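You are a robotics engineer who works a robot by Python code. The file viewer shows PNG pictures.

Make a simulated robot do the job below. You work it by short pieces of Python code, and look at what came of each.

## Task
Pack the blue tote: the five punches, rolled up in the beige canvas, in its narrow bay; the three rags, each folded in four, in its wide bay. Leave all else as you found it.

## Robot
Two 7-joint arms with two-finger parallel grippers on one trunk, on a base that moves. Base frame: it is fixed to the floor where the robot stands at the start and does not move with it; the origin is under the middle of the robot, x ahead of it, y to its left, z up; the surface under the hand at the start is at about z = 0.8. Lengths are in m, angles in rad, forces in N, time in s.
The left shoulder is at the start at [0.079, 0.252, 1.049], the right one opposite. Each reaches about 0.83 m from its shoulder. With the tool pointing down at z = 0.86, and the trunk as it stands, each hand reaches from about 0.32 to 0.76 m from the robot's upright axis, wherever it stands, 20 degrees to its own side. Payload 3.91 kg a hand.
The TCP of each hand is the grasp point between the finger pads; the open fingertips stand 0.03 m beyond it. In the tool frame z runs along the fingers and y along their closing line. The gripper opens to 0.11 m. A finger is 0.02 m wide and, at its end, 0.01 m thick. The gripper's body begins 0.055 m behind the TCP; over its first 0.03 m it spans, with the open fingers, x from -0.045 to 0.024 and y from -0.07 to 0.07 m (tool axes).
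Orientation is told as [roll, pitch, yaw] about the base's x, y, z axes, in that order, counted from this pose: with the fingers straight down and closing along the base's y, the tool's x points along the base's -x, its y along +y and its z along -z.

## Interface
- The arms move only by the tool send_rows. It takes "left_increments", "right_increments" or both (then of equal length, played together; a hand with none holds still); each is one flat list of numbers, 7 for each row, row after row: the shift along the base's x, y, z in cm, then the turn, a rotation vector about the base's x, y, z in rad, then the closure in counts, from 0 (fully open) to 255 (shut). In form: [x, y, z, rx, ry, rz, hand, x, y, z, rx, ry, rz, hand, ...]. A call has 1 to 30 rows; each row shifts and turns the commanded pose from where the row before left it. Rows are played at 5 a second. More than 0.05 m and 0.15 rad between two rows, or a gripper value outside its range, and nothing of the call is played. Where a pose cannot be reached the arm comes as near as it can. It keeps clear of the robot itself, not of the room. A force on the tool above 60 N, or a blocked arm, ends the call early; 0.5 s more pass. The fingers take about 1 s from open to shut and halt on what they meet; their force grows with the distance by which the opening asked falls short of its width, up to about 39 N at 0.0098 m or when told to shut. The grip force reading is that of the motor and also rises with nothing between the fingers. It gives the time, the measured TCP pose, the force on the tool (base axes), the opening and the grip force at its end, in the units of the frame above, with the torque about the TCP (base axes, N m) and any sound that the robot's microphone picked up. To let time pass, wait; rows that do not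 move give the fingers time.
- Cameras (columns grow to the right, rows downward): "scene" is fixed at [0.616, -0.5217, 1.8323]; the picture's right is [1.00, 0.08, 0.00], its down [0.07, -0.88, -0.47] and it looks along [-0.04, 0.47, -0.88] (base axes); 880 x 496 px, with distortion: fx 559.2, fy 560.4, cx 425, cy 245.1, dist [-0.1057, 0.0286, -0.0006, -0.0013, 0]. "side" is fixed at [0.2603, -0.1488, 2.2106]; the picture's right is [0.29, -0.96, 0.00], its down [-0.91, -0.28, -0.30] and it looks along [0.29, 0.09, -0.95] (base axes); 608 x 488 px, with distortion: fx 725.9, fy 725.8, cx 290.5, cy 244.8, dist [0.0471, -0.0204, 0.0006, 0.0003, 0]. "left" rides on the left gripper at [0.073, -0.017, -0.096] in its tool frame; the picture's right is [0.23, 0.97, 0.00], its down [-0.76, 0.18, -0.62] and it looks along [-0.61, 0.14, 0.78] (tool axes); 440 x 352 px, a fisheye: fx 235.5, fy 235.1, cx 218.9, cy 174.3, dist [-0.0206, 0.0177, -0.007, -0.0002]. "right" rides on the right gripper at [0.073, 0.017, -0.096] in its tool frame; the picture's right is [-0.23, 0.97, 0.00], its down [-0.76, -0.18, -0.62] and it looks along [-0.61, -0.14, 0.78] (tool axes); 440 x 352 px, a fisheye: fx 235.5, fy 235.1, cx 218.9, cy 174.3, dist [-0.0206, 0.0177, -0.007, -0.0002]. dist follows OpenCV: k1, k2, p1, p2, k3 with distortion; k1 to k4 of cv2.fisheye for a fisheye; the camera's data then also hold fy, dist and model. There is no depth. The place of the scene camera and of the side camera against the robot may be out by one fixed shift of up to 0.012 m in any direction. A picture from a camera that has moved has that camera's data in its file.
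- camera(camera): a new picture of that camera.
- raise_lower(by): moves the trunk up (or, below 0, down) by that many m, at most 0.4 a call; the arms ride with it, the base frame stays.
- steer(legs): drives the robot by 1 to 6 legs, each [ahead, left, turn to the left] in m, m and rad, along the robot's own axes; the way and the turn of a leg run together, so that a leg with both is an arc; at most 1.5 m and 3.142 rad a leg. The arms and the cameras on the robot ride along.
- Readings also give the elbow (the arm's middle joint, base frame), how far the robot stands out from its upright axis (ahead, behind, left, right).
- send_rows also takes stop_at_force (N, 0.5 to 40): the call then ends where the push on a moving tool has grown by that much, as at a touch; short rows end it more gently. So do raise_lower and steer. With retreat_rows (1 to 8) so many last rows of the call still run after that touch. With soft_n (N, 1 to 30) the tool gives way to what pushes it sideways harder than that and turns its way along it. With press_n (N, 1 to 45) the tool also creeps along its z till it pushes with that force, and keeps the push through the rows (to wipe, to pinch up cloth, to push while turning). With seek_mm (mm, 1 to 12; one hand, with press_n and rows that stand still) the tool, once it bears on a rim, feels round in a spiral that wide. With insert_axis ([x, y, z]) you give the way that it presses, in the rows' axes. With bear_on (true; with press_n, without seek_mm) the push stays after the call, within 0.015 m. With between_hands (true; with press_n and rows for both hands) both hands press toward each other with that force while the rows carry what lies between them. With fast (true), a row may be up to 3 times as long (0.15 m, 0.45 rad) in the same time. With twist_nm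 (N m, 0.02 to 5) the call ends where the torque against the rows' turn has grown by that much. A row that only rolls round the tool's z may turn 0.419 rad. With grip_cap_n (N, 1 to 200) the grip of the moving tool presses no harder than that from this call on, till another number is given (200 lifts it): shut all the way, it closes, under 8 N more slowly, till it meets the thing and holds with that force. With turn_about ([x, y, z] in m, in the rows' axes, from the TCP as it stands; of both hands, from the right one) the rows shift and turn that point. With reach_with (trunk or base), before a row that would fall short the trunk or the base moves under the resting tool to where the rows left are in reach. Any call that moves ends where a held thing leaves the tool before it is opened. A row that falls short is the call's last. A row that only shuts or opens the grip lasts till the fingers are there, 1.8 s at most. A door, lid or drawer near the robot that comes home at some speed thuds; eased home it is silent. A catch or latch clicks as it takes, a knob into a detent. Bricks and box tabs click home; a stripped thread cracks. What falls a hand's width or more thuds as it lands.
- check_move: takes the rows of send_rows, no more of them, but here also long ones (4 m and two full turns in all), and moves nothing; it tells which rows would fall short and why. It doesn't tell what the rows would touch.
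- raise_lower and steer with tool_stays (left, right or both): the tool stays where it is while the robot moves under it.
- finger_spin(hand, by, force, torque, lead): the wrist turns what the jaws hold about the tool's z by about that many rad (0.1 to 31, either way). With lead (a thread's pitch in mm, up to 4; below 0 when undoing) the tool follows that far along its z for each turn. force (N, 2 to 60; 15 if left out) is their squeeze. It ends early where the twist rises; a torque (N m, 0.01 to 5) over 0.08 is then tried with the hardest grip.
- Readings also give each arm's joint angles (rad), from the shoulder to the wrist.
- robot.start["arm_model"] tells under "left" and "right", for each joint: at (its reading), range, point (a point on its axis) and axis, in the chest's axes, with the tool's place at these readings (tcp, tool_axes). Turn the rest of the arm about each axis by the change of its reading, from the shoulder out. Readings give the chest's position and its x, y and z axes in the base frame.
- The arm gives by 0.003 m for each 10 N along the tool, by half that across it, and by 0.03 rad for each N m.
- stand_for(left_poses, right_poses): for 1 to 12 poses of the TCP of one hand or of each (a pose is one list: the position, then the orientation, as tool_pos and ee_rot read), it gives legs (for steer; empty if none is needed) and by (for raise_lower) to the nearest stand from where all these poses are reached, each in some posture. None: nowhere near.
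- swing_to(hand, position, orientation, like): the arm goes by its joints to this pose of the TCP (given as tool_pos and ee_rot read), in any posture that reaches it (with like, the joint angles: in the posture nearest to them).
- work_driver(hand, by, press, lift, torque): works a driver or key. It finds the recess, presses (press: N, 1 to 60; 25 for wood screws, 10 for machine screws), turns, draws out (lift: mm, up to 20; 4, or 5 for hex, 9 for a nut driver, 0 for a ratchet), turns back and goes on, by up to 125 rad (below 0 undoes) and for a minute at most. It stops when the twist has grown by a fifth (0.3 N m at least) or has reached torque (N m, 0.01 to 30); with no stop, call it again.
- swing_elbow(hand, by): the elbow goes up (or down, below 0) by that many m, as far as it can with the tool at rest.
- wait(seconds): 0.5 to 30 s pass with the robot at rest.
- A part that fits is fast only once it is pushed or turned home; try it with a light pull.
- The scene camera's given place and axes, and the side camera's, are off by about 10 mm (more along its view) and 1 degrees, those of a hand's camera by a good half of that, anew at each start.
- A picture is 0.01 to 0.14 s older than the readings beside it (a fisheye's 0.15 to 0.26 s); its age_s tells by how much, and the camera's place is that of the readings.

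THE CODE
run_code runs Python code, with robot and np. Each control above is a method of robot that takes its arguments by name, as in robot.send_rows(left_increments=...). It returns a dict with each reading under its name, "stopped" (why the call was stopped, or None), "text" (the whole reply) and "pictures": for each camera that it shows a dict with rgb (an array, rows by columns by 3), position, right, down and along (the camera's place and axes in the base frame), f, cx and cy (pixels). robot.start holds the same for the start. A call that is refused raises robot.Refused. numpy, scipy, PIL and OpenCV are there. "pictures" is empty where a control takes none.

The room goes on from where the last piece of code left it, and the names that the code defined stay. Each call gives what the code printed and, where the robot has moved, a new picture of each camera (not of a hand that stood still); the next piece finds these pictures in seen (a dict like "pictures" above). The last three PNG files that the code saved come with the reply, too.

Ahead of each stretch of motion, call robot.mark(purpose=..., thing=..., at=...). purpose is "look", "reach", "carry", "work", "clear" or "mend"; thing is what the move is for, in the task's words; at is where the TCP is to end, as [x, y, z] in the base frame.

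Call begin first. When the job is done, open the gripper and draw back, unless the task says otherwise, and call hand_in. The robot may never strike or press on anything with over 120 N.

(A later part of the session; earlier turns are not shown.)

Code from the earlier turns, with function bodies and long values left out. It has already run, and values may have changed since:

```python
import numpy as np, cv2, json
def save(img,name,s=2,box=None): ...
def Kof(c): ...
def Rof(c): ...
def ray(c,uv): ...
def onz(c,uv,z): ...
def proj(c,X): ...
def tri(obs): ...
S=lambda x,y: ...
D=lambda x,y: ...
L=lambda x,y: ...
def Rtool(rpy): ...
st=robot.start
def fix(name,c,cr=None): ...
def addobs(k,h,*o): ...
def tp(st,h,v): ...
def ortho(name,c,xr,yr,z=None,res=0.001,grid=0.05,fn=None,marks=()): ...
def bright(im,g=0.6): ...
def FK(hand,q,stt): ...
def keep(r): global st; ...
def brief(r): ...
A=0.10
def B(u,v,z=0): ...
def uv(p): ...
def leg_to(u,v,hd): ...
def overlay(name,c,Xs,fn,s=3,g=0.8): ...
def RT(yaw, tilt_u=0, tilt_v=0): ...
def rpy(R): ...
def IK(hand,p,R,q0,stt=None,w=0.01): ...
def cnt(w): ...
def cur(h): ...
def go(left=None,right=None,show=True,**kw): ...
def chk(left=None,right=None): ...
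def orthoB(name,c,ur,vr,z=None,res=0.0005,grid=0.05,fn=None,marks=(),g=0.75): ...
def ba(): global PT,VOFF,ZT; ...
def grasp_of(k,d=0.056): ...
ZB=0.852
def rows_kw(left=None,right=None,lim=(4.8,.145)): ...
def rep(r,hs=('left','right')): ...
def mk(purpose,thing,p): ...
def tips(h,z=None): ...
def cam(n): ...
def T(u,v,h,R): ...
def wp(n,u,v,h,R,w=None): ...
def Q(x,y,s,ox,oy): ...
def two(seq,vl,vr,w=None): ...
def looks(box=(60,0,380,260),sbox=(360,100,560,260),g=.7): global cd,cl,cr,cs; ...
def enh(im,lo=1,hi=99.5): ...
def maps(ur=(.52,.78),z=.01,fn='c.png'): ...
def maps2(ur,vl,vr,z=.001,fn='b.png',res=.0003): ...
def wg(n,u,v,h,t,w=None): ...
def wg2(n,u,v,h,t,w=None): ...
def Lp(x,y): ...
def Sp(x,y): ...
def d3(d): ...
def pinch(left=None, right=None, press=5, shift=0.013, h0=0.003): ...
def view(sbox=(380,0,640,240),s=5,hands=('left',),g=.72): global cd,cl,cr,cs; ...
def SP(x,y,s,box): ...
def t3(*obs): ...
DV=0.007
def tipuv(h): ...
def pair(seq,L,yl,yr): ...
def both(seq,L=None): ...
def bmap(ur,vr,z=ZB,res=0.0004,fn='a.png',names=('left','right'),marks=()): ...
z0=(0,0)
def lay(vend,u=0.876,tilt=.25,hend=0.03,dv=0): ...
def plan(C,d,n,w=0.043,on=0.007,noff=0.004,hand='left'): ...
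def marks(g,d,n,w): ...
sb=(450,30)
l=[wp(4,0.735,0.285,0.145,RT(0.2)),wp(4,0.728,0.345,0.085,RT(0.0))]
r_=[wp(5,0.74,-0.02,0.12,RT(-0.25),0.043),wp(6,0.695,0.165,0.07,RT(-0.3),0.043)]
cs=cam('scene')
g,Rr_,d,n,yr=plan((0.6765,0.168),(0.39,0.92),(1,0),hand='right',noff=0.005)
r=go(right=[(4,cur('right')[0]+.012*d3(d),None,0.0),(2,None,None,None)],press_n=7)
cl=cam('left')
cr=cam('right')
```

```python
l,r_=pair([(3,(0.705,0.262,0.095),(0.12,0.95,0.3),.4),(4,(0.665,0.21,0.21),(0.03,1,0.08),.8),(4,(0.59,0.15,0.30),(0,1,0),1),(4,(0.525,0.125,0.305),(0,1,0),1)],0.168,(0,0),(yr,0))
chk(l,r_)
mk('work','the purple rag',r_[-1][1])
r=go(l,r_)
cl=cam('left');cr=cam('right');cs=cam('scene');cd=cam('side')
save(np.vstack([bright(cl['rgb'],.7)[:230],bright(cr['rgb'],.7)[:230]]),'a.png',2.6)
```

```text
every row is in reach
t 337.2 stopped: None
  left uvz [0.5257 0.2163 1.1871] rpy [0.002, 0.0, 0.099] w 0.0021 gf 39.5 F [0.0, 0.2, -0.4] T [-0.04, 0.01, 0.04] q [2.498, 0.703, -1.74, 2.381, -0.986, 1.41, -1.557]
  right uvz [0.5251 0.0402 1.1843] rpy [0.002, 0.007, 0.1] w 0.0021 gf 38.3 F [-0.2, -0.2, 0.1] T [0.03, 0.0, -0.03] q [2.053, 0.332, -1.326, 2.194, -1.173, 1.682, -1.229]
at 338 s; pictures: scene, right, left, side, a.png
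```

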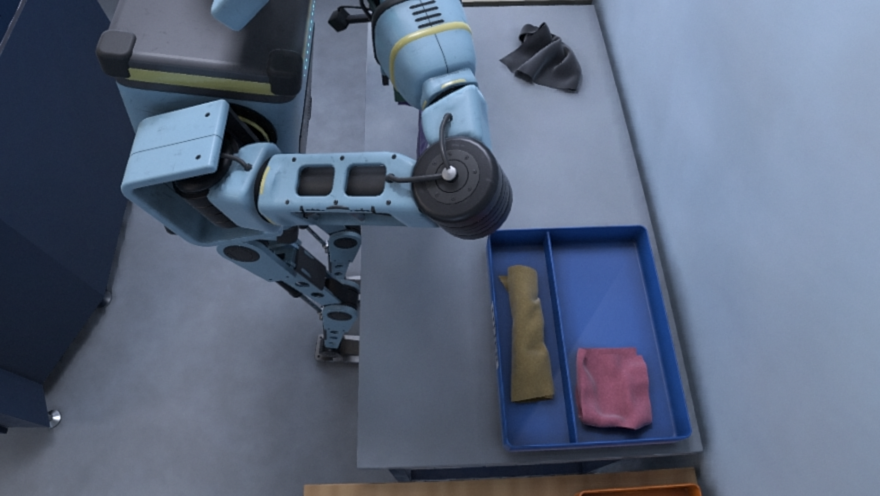

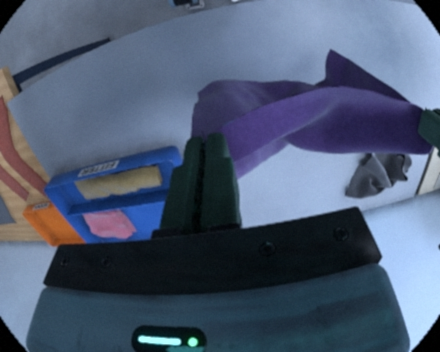

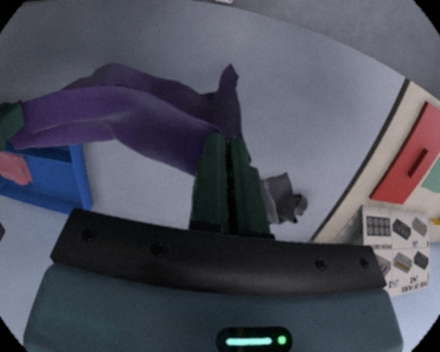

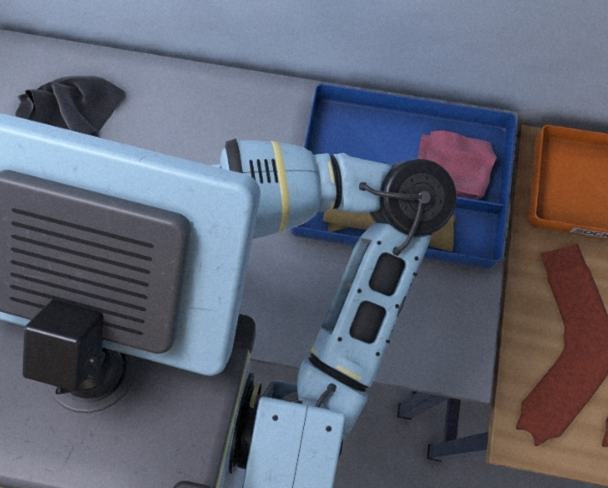

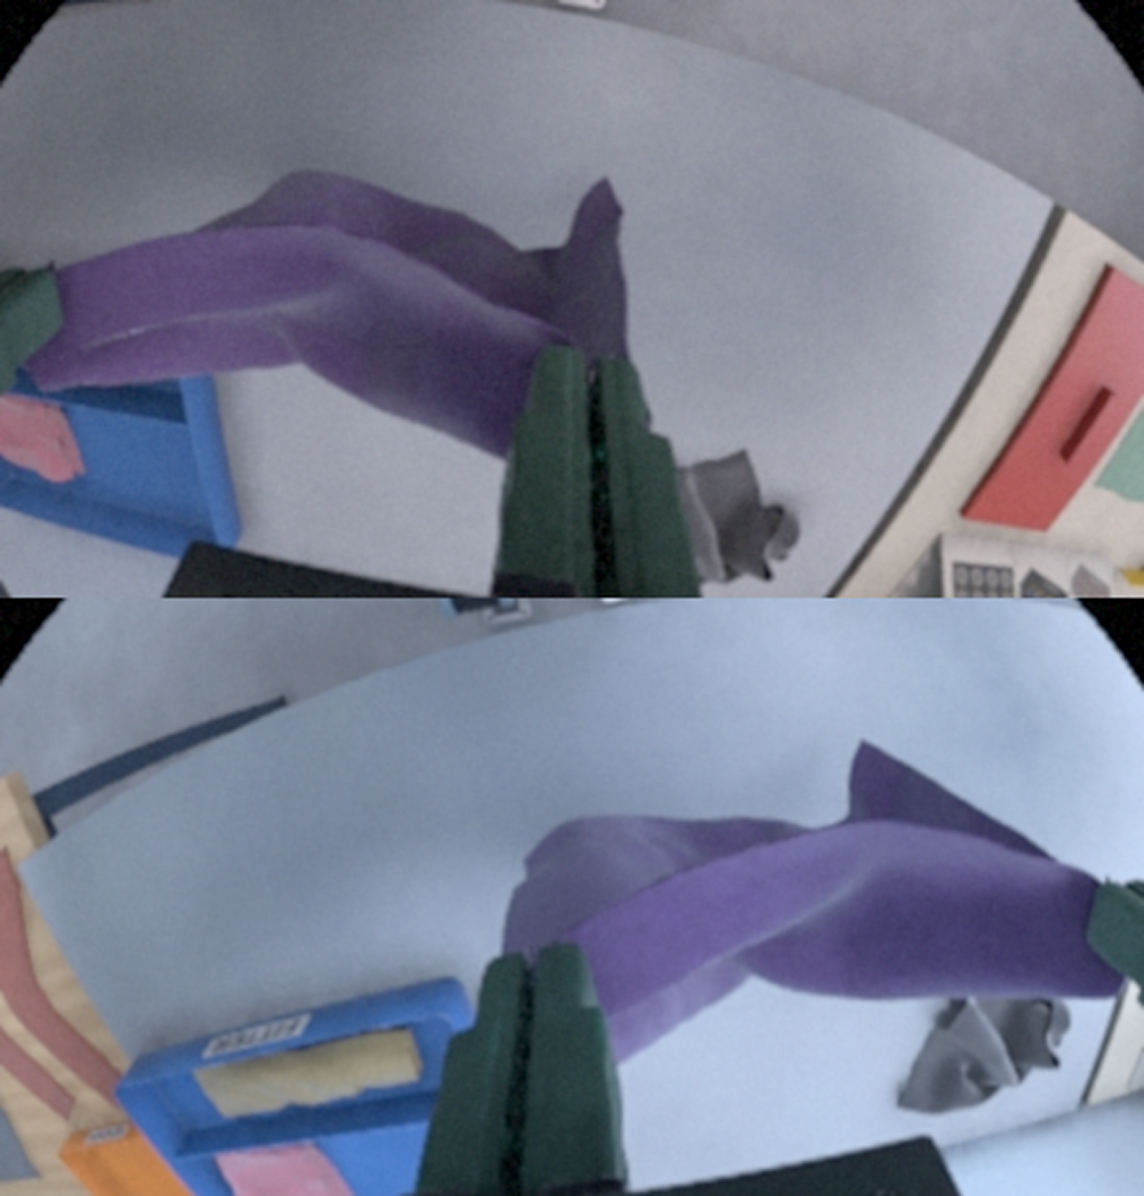

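```python
l,r_=both([(3,(0.535,0.125,0.272)),(2,(0.57,0.125,0.232)),(3,(0.645,0.125,0.165)),(5,(0.745,0.125,0.092)),(3,(0.70,0.125,0.098)),(2,(0.665,0.125,0.085))],L=0.175)
chk(l,r_)
mk('work','the purple rag',r_[-1][1])
r=go(l,r_)
cl=cam('left');cr=cam('right');cs=cam('scene');cd=cam('side')
save(np.vstack([bright(cl['rgb'],.7)[:230],bright(cr['rgb'],.7)[:230]]),'a.png',2.6)
bmap((0.55,0.77),(-0.06,0.32),res=0.00035,fn='b.png')
```

```text
every row is in reach
t 343.9 stopped: None
  left uvz [0.6646 0.2191 0.9672] rpy [-0.005, 0.004, 0.099] w 0.0021 gf 38.7 F [0.0, 0.2, -0.4] T [-0.04, 0.03, 0.04] q [2.014, 0.572, -2.096, 1.997, -1.557, 1.124, -1.765]
  right uvz [0.6648 0.0383 0.9672] rpy [0.0, -0.003, 0.096] w 0.0021 gf 39.0 F [0.3, -0.1, 0.6] T [0.03, 0.06, -0.03] q [1.669, 0.354, -1.672, 1.831, -1.726, 1.463, -1.653]
at 344 s; pictures: scene, right, left, side, a.png, b.png
```

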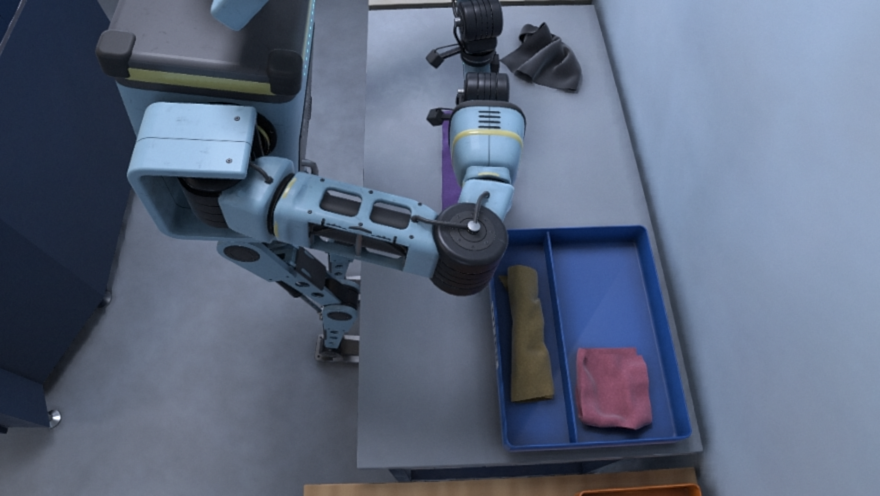

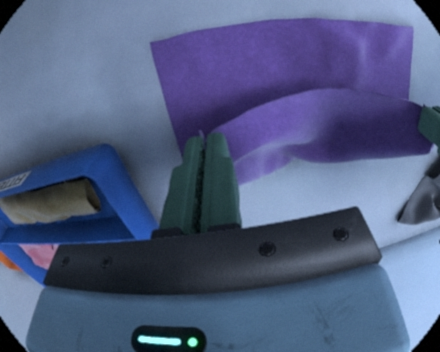

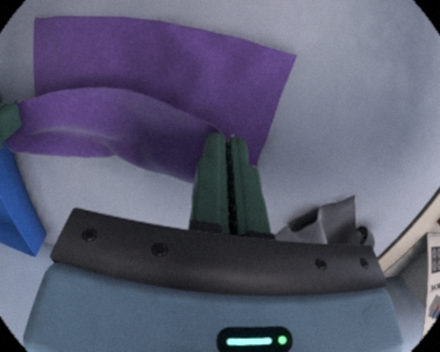

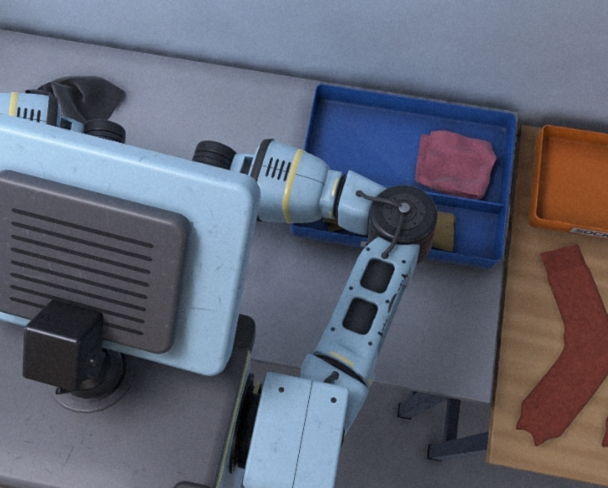

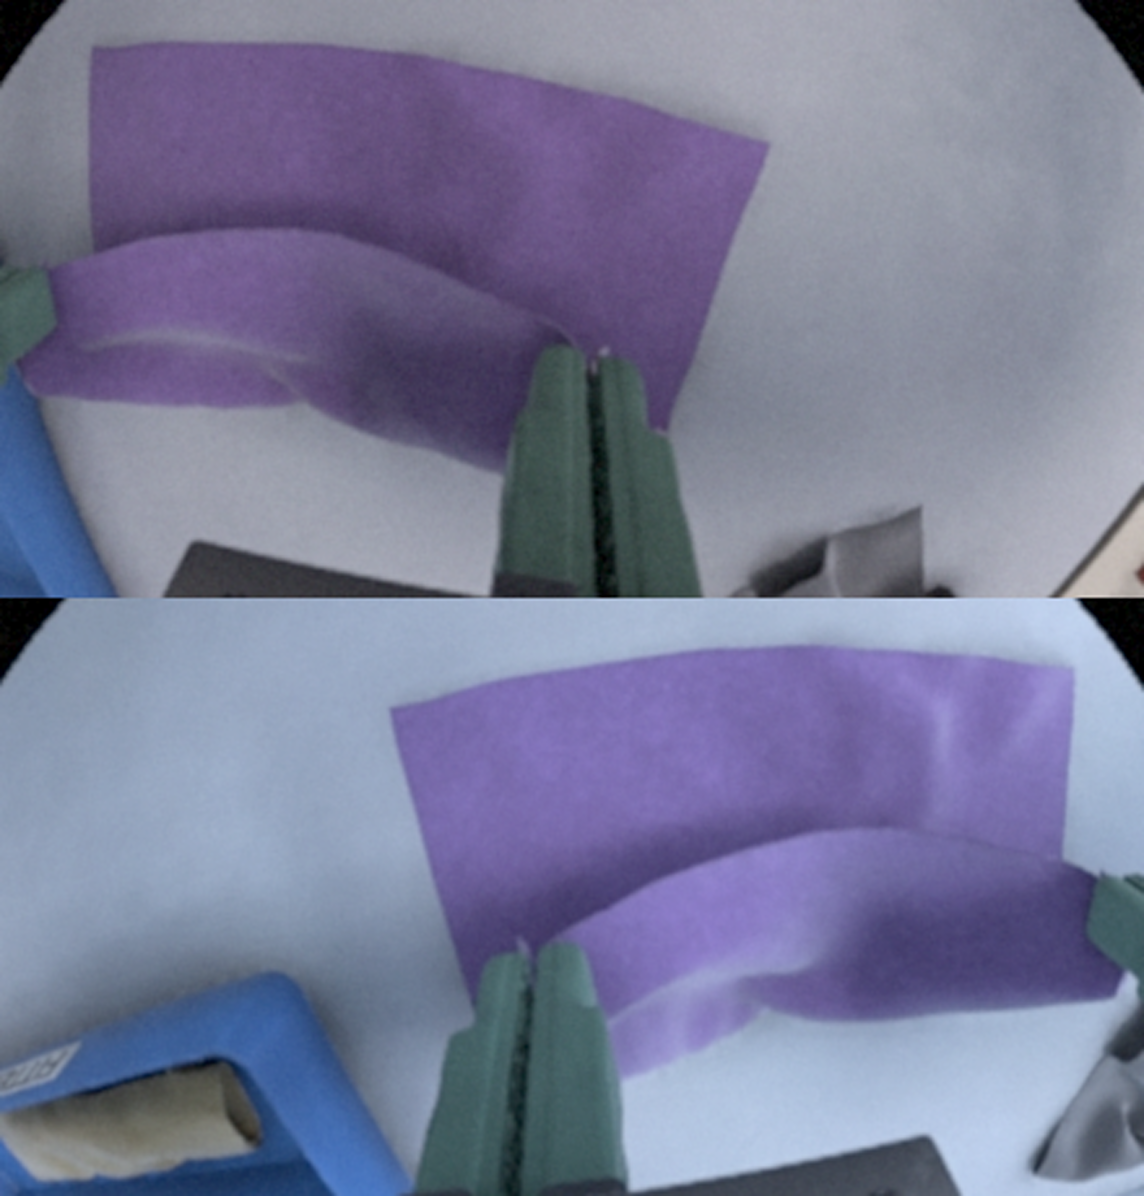

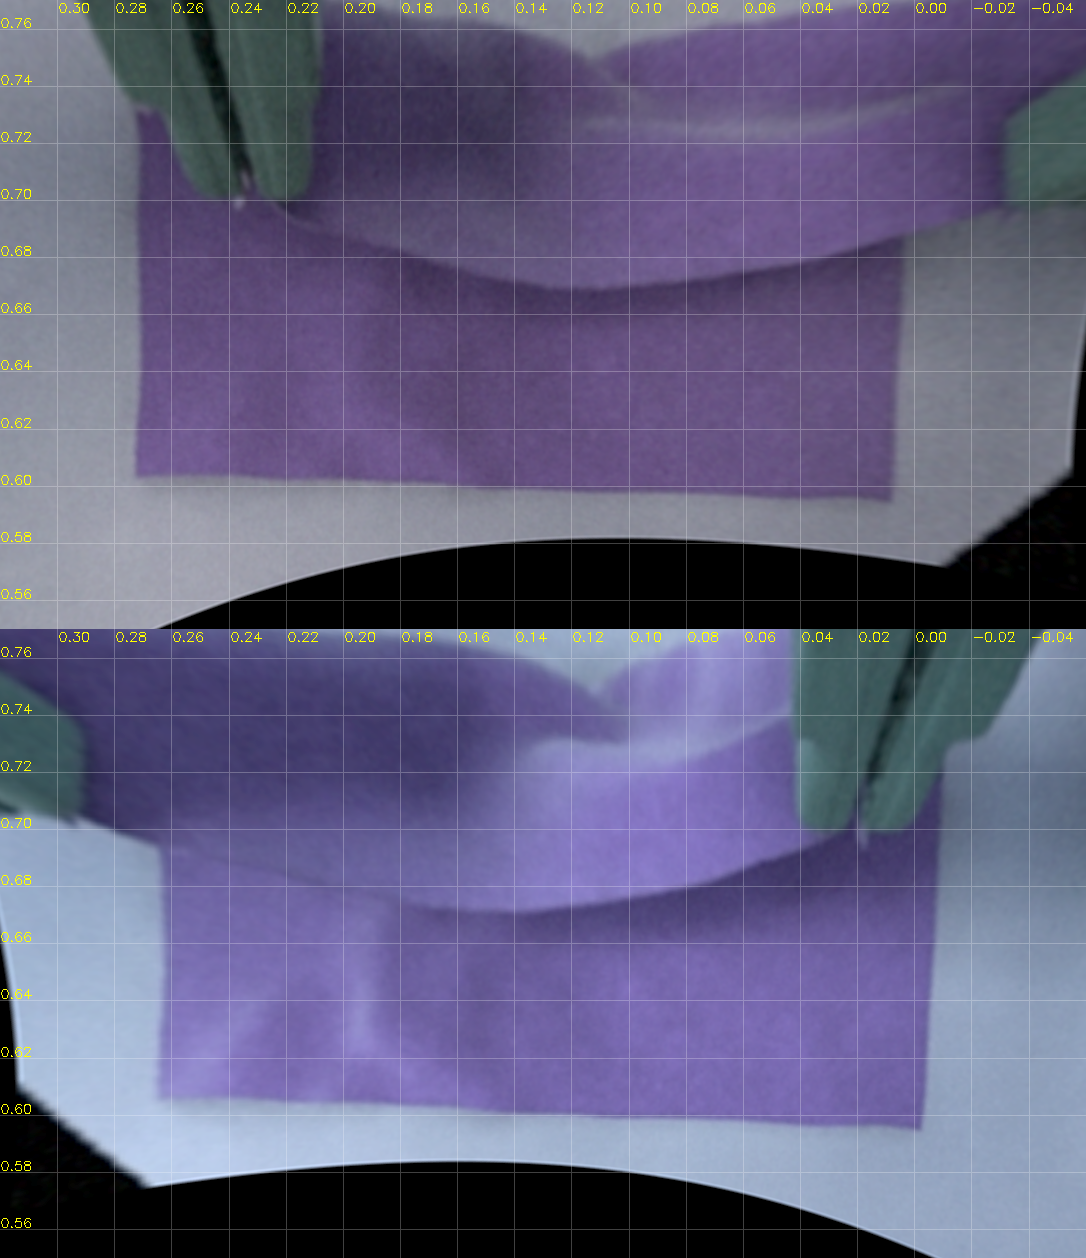

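```python
yb=-0.036; Rb=RT(yb); eb=np.array([-np.sin(yb),np.cos(yb)])
pl=np.array([0.608,0.230]);pr=np.array([0.602,0.039])
mk('work','the purple rag',T(*pr,0.004,Rb))
r=go([wp(3,0.622,0.227,0.048,Rb),wp(4,*pl,0.004,Rb)],[wp(3,0.618,0.039,0.048,Rb),wp(4,*pr,0.004,Rb)])
cl=cam('left');cr=cam('right')
save(np.vstack([bright(cl['rgb'],.7)[:230],bright(cr['rgb'],.7)[:230]]),'c.png',2.6)
mk('clear','the purple rag',T(*(pr-eb*.02),0.08,Rb))
r=go([wp(4,*(pl+eb*.018),0.003,Rb,0.04),wp(1,*(pl+eb*.019),0.006,Rb,0.042),wp(4,*(pl+eb*.02),0.085,Rb,0.05)],
     [wp(4,*(pr-eb*.018),0.0035,Rb,0.04),wp(1,*(pr-eb*.019),0.007,Rb,0.042),wp(4,*(pr-eb*.02),0.085,Rb,0.05)])
cl=cam('left');cr=cam('right');cs=cam('scene');cd=cam('side')
save(np.vstack([bright(cl['rgb'],.7)[:230],bright(cr['rgb'],.7)[:230]]),'a.png',2.6)
bmap((0.55,0.77),(-0.06,0.32),res=0.00035,fn='b.png')
```

```text
t 345.9 stopped: None
  left uvz [0.6082 0.2305 0.8859] rpy [0.003, -0.004, 0.059] w 0.0021 gf 38.9 F [0.1, 0.2, -0.1] T [-0.03, 0.01, 0.04] q [1.871, 0.572, -2.215, 2.112, -1.857, 1.03, -1.578]
  right uvz [0.6014 0.0389 0.8858] rpy [-0.004, 0.002, 0.068] w 0.0021 gf 38.6 F [0.1, -0.2, 0.4] T [0.02, 0.01, -0.02] q [1.538, 0.346, -1.812, 1.943, -1.92, 1.365, -1.45]
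t 348.5 stopped: None
  left uvz [0.6086 0.2493 0.967 ] rpy [-0.002, 0.002, 0.068] w 0.0504 gf 0.1 F [0.1, 0.2, -0.4] T [-0.02, 0.02, -0.01] q [2.021, 0.71, -2.114, 2.229, -1.674, 1.155, -1.676]
  right uvz [0.6013 0.0189 0.9677] rpy [0.0, -0.004, 0.061] w 0.0512 gf 0.1 F [0.4, -0.1, 0.1] T [0.02, 0.07, 0.01] q [1.67, 0.431, -1.705, 2.086, -1.765, 1.468, -1.435]
at 348 s; pictures: scene, right, left, side, c.png, a.png, b.png
```

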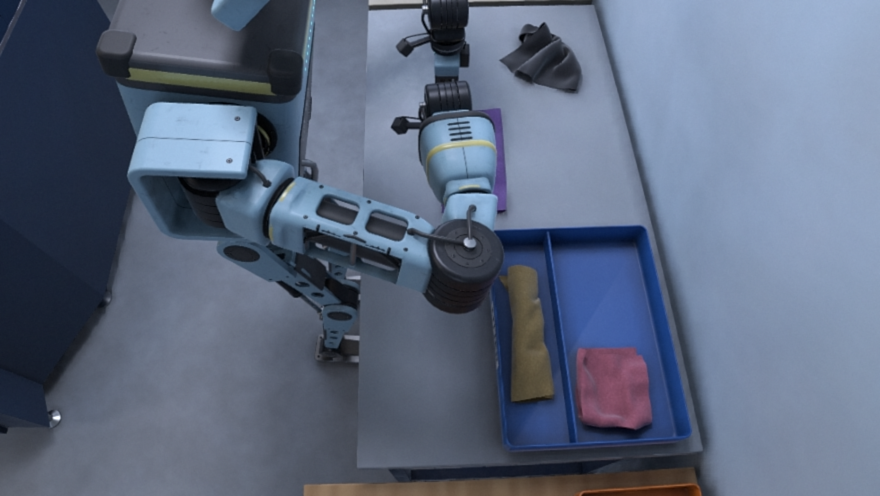

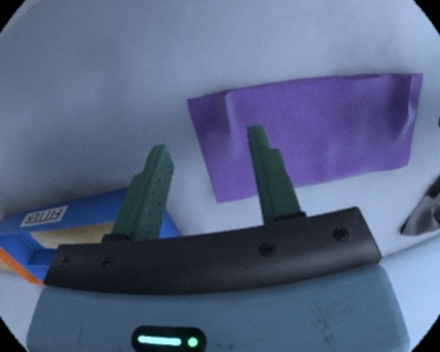

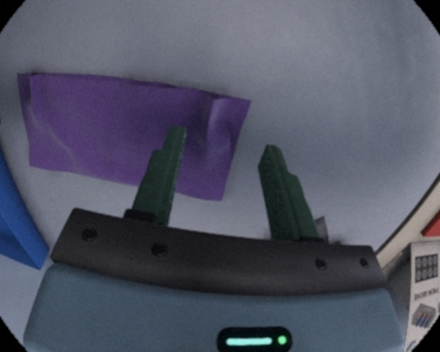

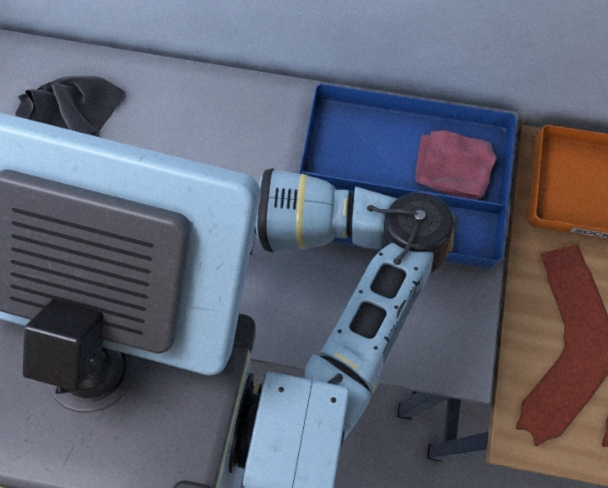

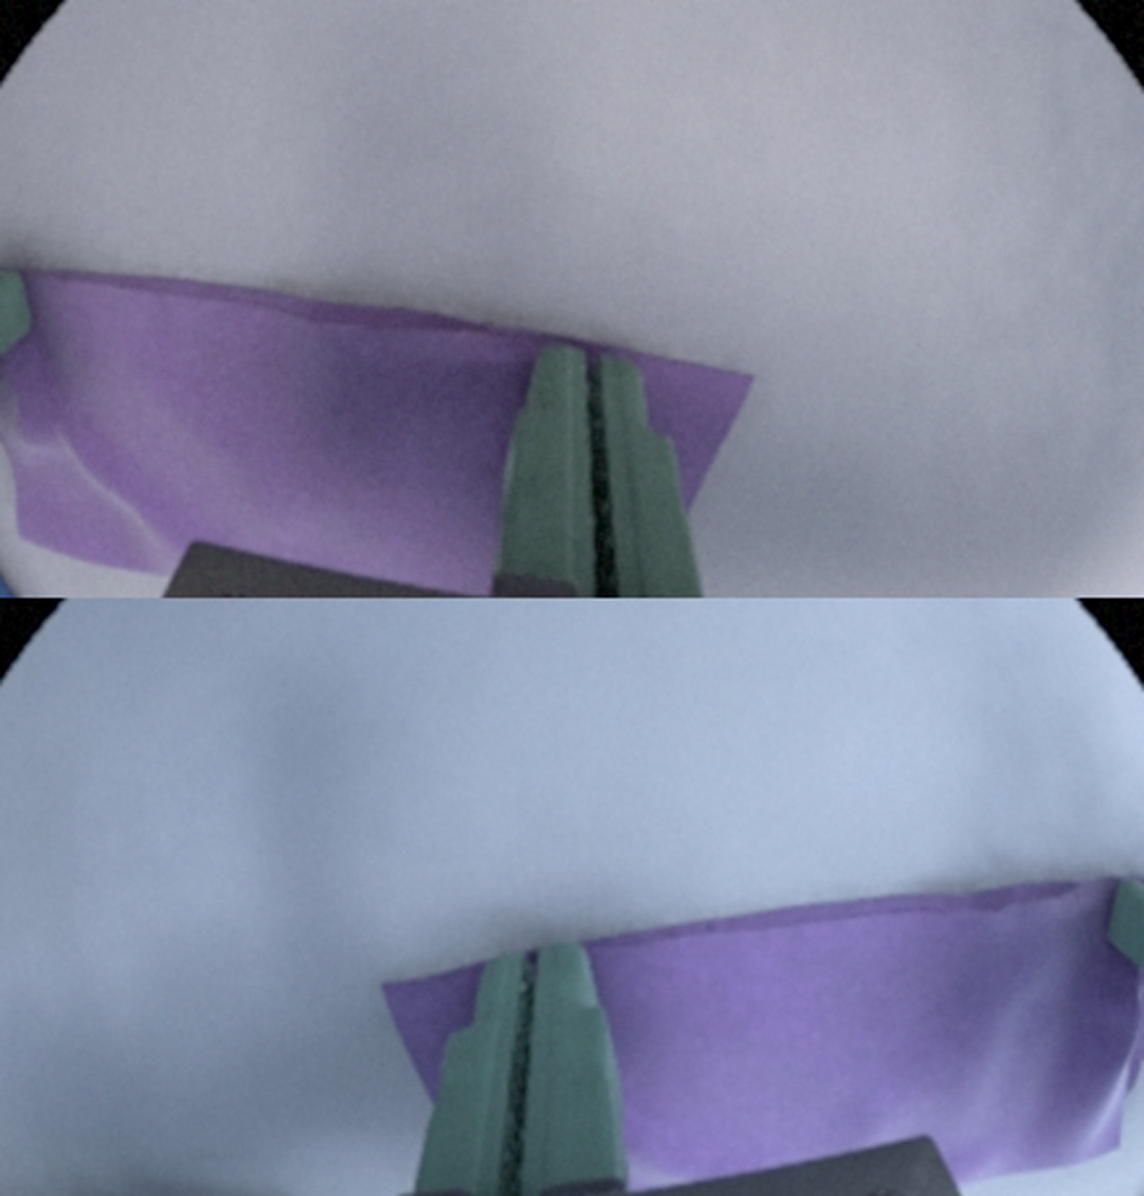

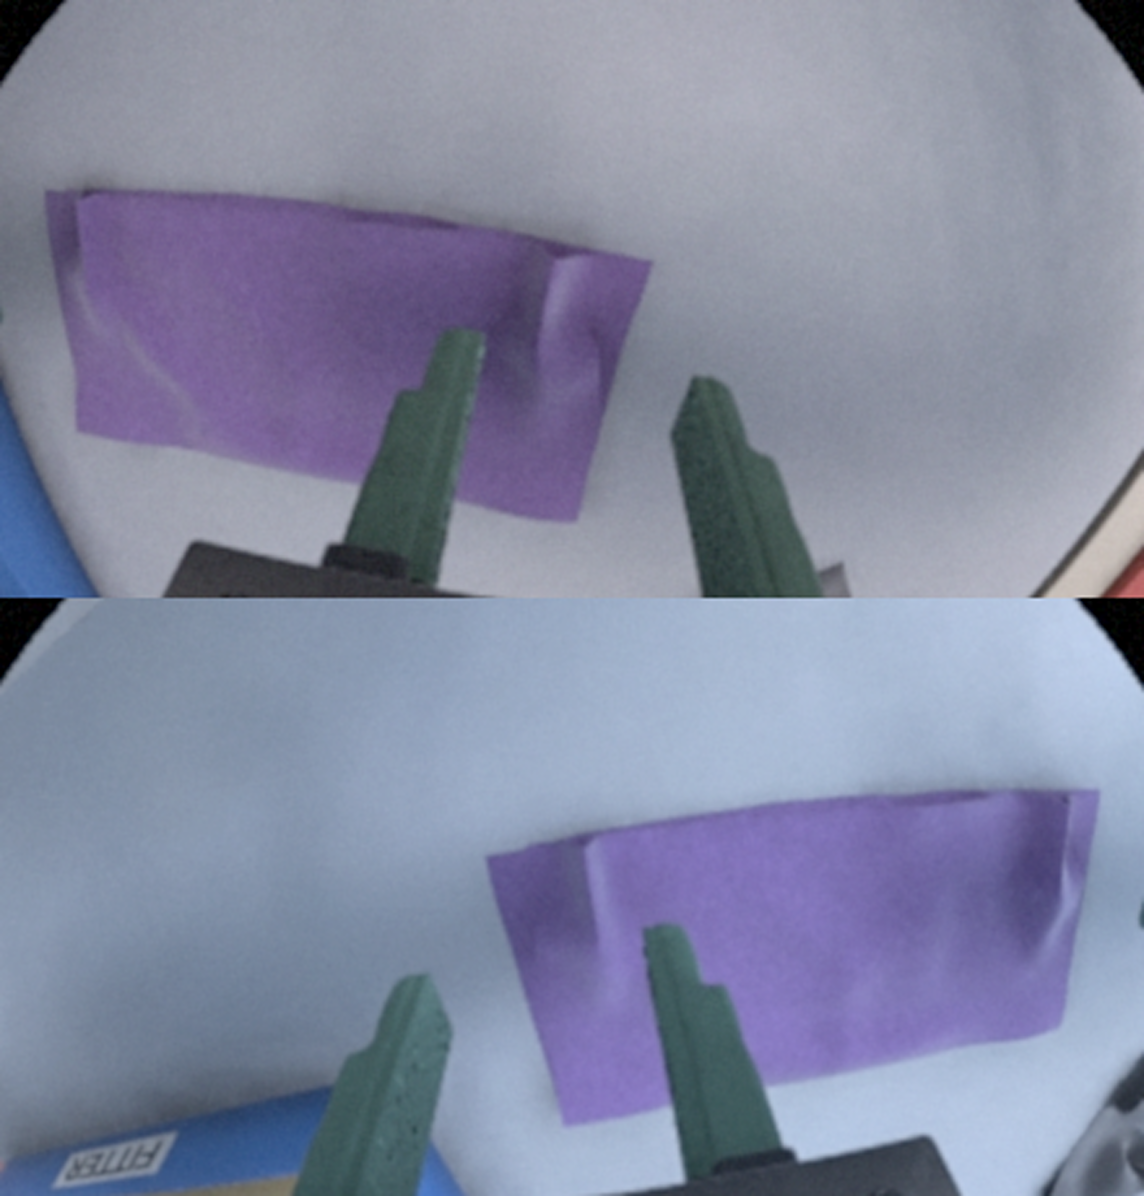

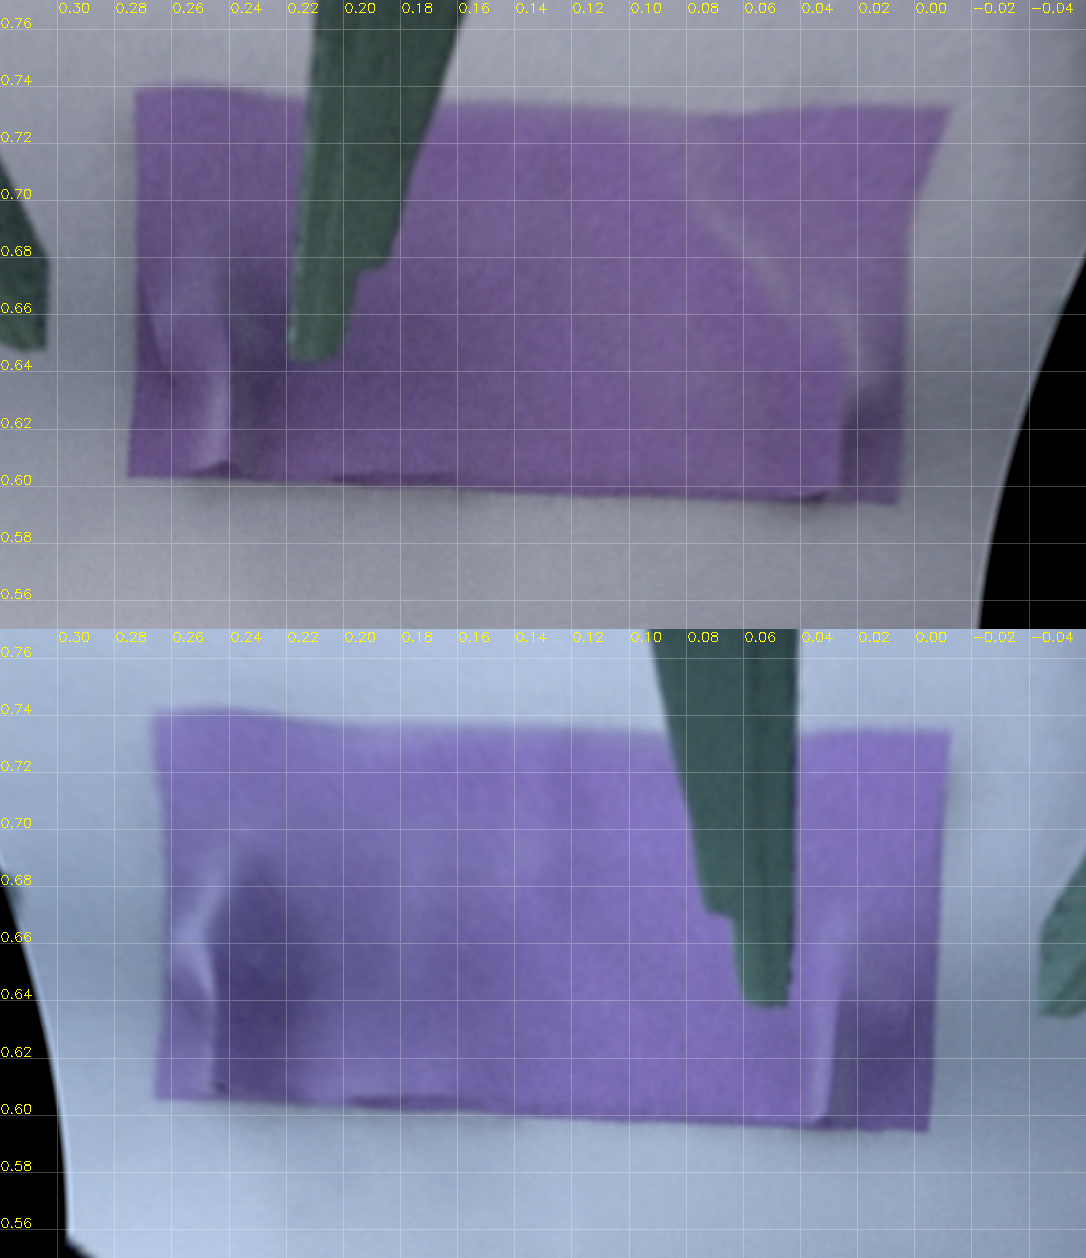

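```python
Rc=RT(-0.04); gc=np.array([0.661,0.1275])
mk('reach','the purple rag',T(*gc,0.004,Rc))
r=go([wp(7,0.72,0.46,0.12,RT(0.3),0.043)],[wp(2,0.612,0.04,0.082,Rc,0.052),wp(5,*gc,0.035,Rc,0.052),wp(2,*gc,0.004,Rc)],show=False)
r=go(right=[(3,None,None,None)],press_n=7)
r=go(right=[(4,None,None,0.0),(2,None,None,None)],press_n=7)
cl=cam('left');cr=cam('right');cs=cam('scene');cd=cam('side')
save(bright(cr['rgb'],.7),'a.png',3,box=(0,0,440,270))
save(bright(cl['rgb'],.6),'b.png',3,box=(0,0,440,270))
```

```text
t 351.4 stopped: None
  right uvz [0.6615 0.1272 0.8837] rpy [0.0, 0.005, 0.059] w 0.0512 gf 0.1 F [-0.3, -1.3, 8.3] T [0.01, 0.03, 0.01] q [1.536, 0.068, -1.758, 1.517, -1.822, 1.36, -1.607]
t 354.2 stopped: None
  right uvz [0.6617 0.1275 0.8842] rpy [0.002, 0.003, 0.066] w 0.0083 gf 37.1 F [0.1, -0.6, 7.5] T [-0.03, 0.07, 0.01] q [1.538, 0.068, -1.756, 1.518, -1.822, 1.36, -1.613]
at 354 s; pictures: scene, right, left, side, a.png, b.png
```

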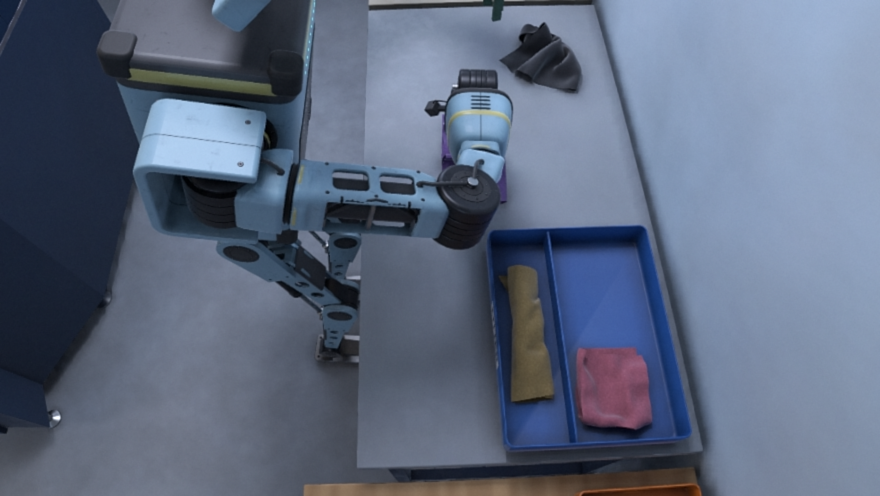

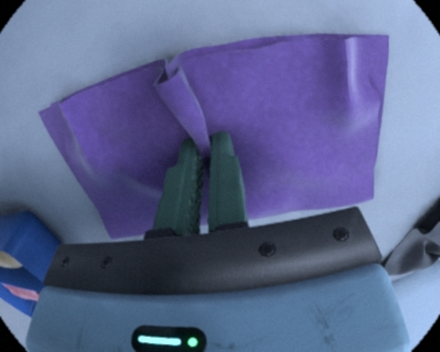

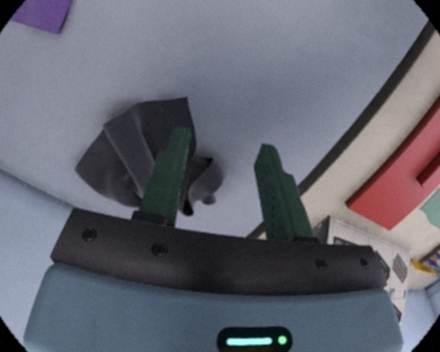

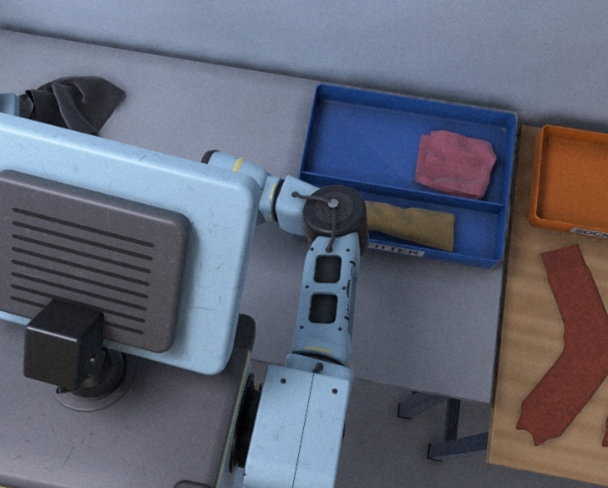

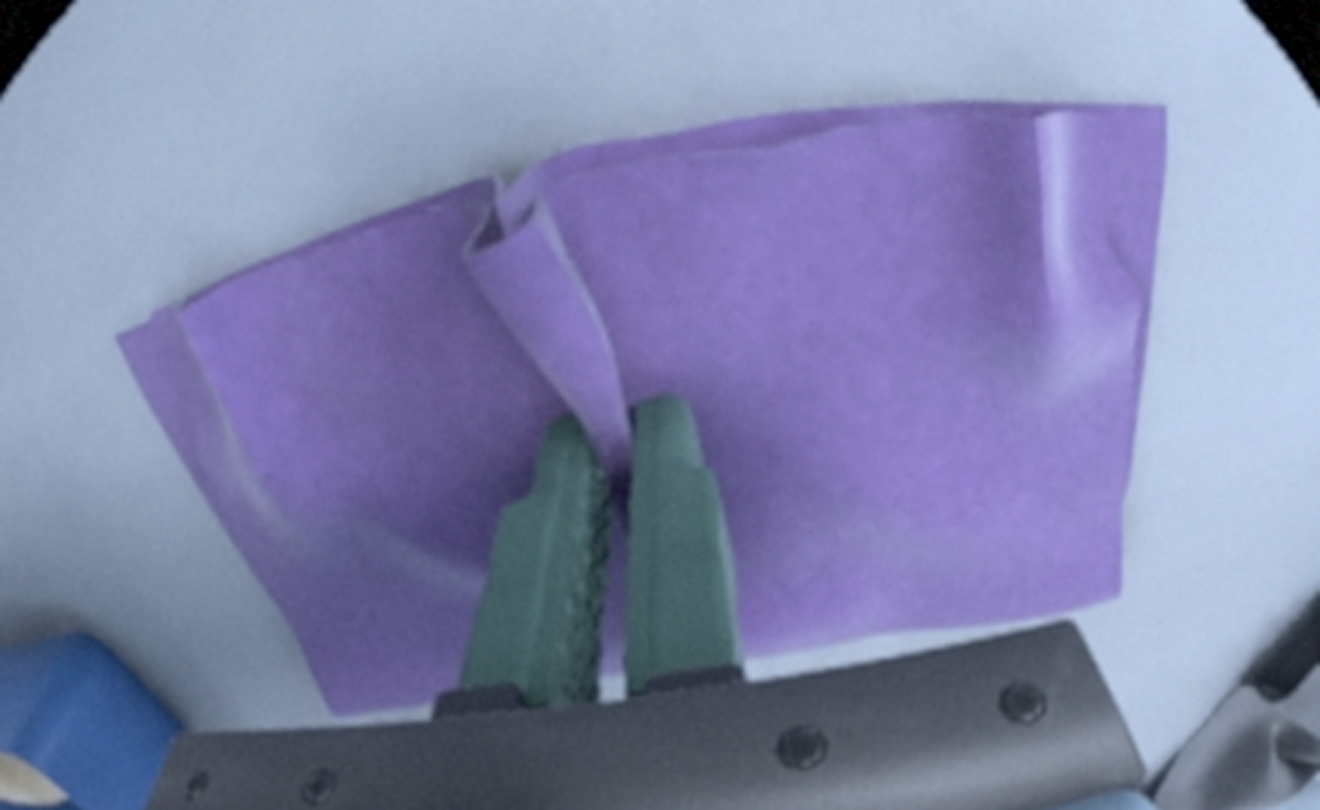

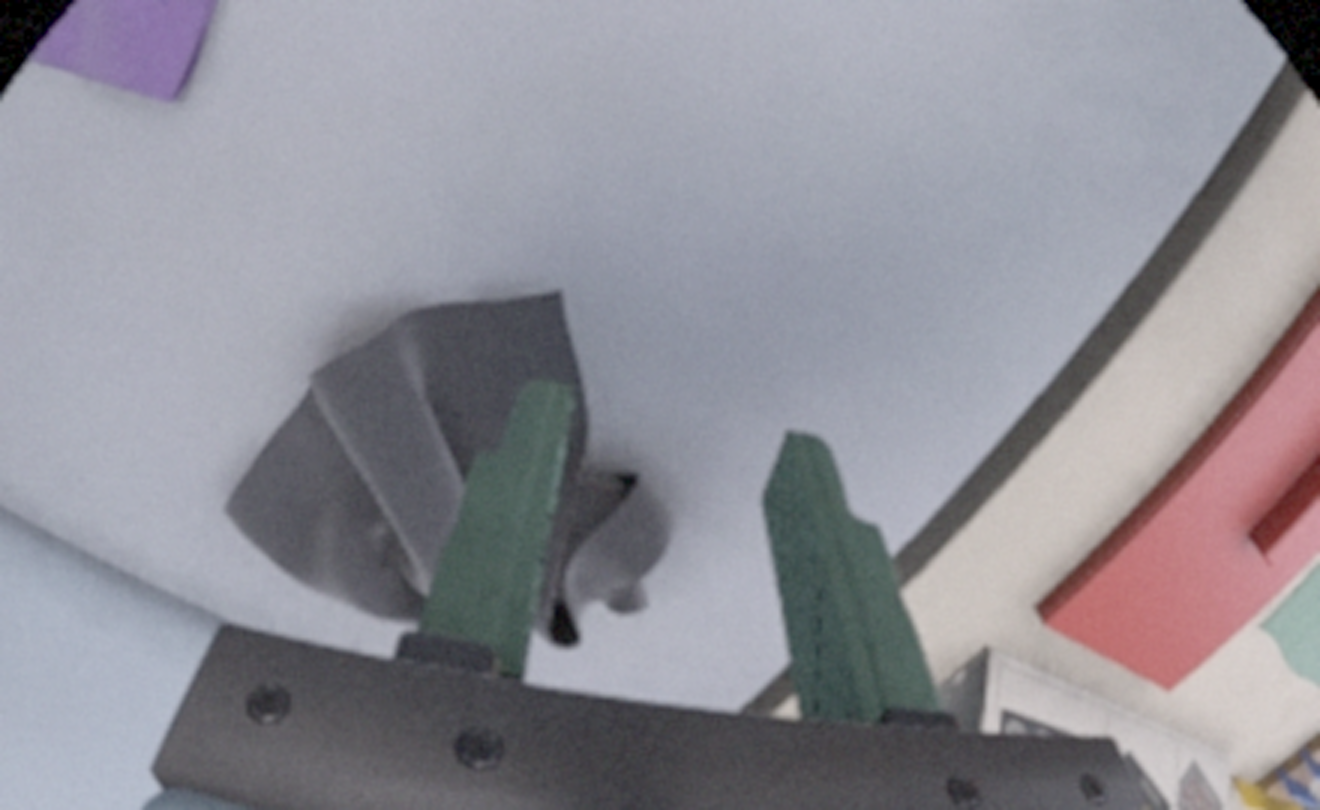

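```python
lift=[wp(3,0.662,0.1275,0.06,Rc),wp(3,0.675,0.122,0.14,Rc),wp(5,0.85,0.075,0.18,Rc)]
def lay2(vend,dv=0,u=0.878,y=-0.04):
    return [wp(2,u,vend+0.255-dv,0.16,RT(y,0)),wp(2,u,vend+0.20-dv,0.125,RT(y,.08)),wp(3,u,vend+0.10-dv,0.075,RT(y,.2)),wp(4,u,vend-dv,0.036,RT(y,.25))]
chk(right=lift+lay2(-0.312,dv=-0.085))
mk('work','the purple rag',lift[1][1])
r=go(right=lift,grip_cap_n=15)
save(bright(cam('right')['rgb'],.7),'b.png',3,box=(0,0,440,270))
if r['stopped'] is None and r['right_width']>0.001:
    mk('carry','the purple rag',T(0.878,-0.312,0.036,RT(-.04,.25)))
    r=keep(robot.steer(legs=[leg_to(0.268,-0.008,A)])); rep(r,['right'])
    r=go(right=lay2(-0.312))
cl=cam('left');cr=cam('right');cs=cam('scene');cd=cam('side')
save(bright(cd['rgb'],.7),'a.png',6,box=(300,80,520,230))
save(bright(cr['rgb'],.7),'c.png',3,box=(0,0,440,270))
```

```text
every row is in reach
t 357.1 stopped: None
  right uvz [0.85   0.0747 1.0589] rpy [0.0, -0.002, 0.058] w 0.0026 gf 16.4 F [-0.3, -0.1, 0.1] T [0.02, -0.02, 0.0] q [1.81, -0.033, -1.545, 0.812, -1.581, 1.593, -2.26]
t 359.1 stopped: None
  right uvz [ 0.8498 -0.0099  1.0589] rpy [0.002, 0.0, 0.063] w 0.0026 gf 16.3 F [-0.1, -0.2, 0.5] T [0.02, 0.01, 0.01] q [1.808, -0.037, -1.545, 0.806, -1.58, 1.595, -2.262]
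t 361.9 stopped: None
  right uvz [ 0.8779 -0.3193  0.9168] rpy [0.244, 0.007, 0.061] w 0.0026 gf 16.5 F [0.1, 0.3, 0.4] T [-0.06, 0.03, 0.02] q [1.52, 0.565, -1.443, 0.826, -1.485, 1.337, -2.892]
at 362 s; pictures: scene, right, left, side, b.png, a.png, c.png
```

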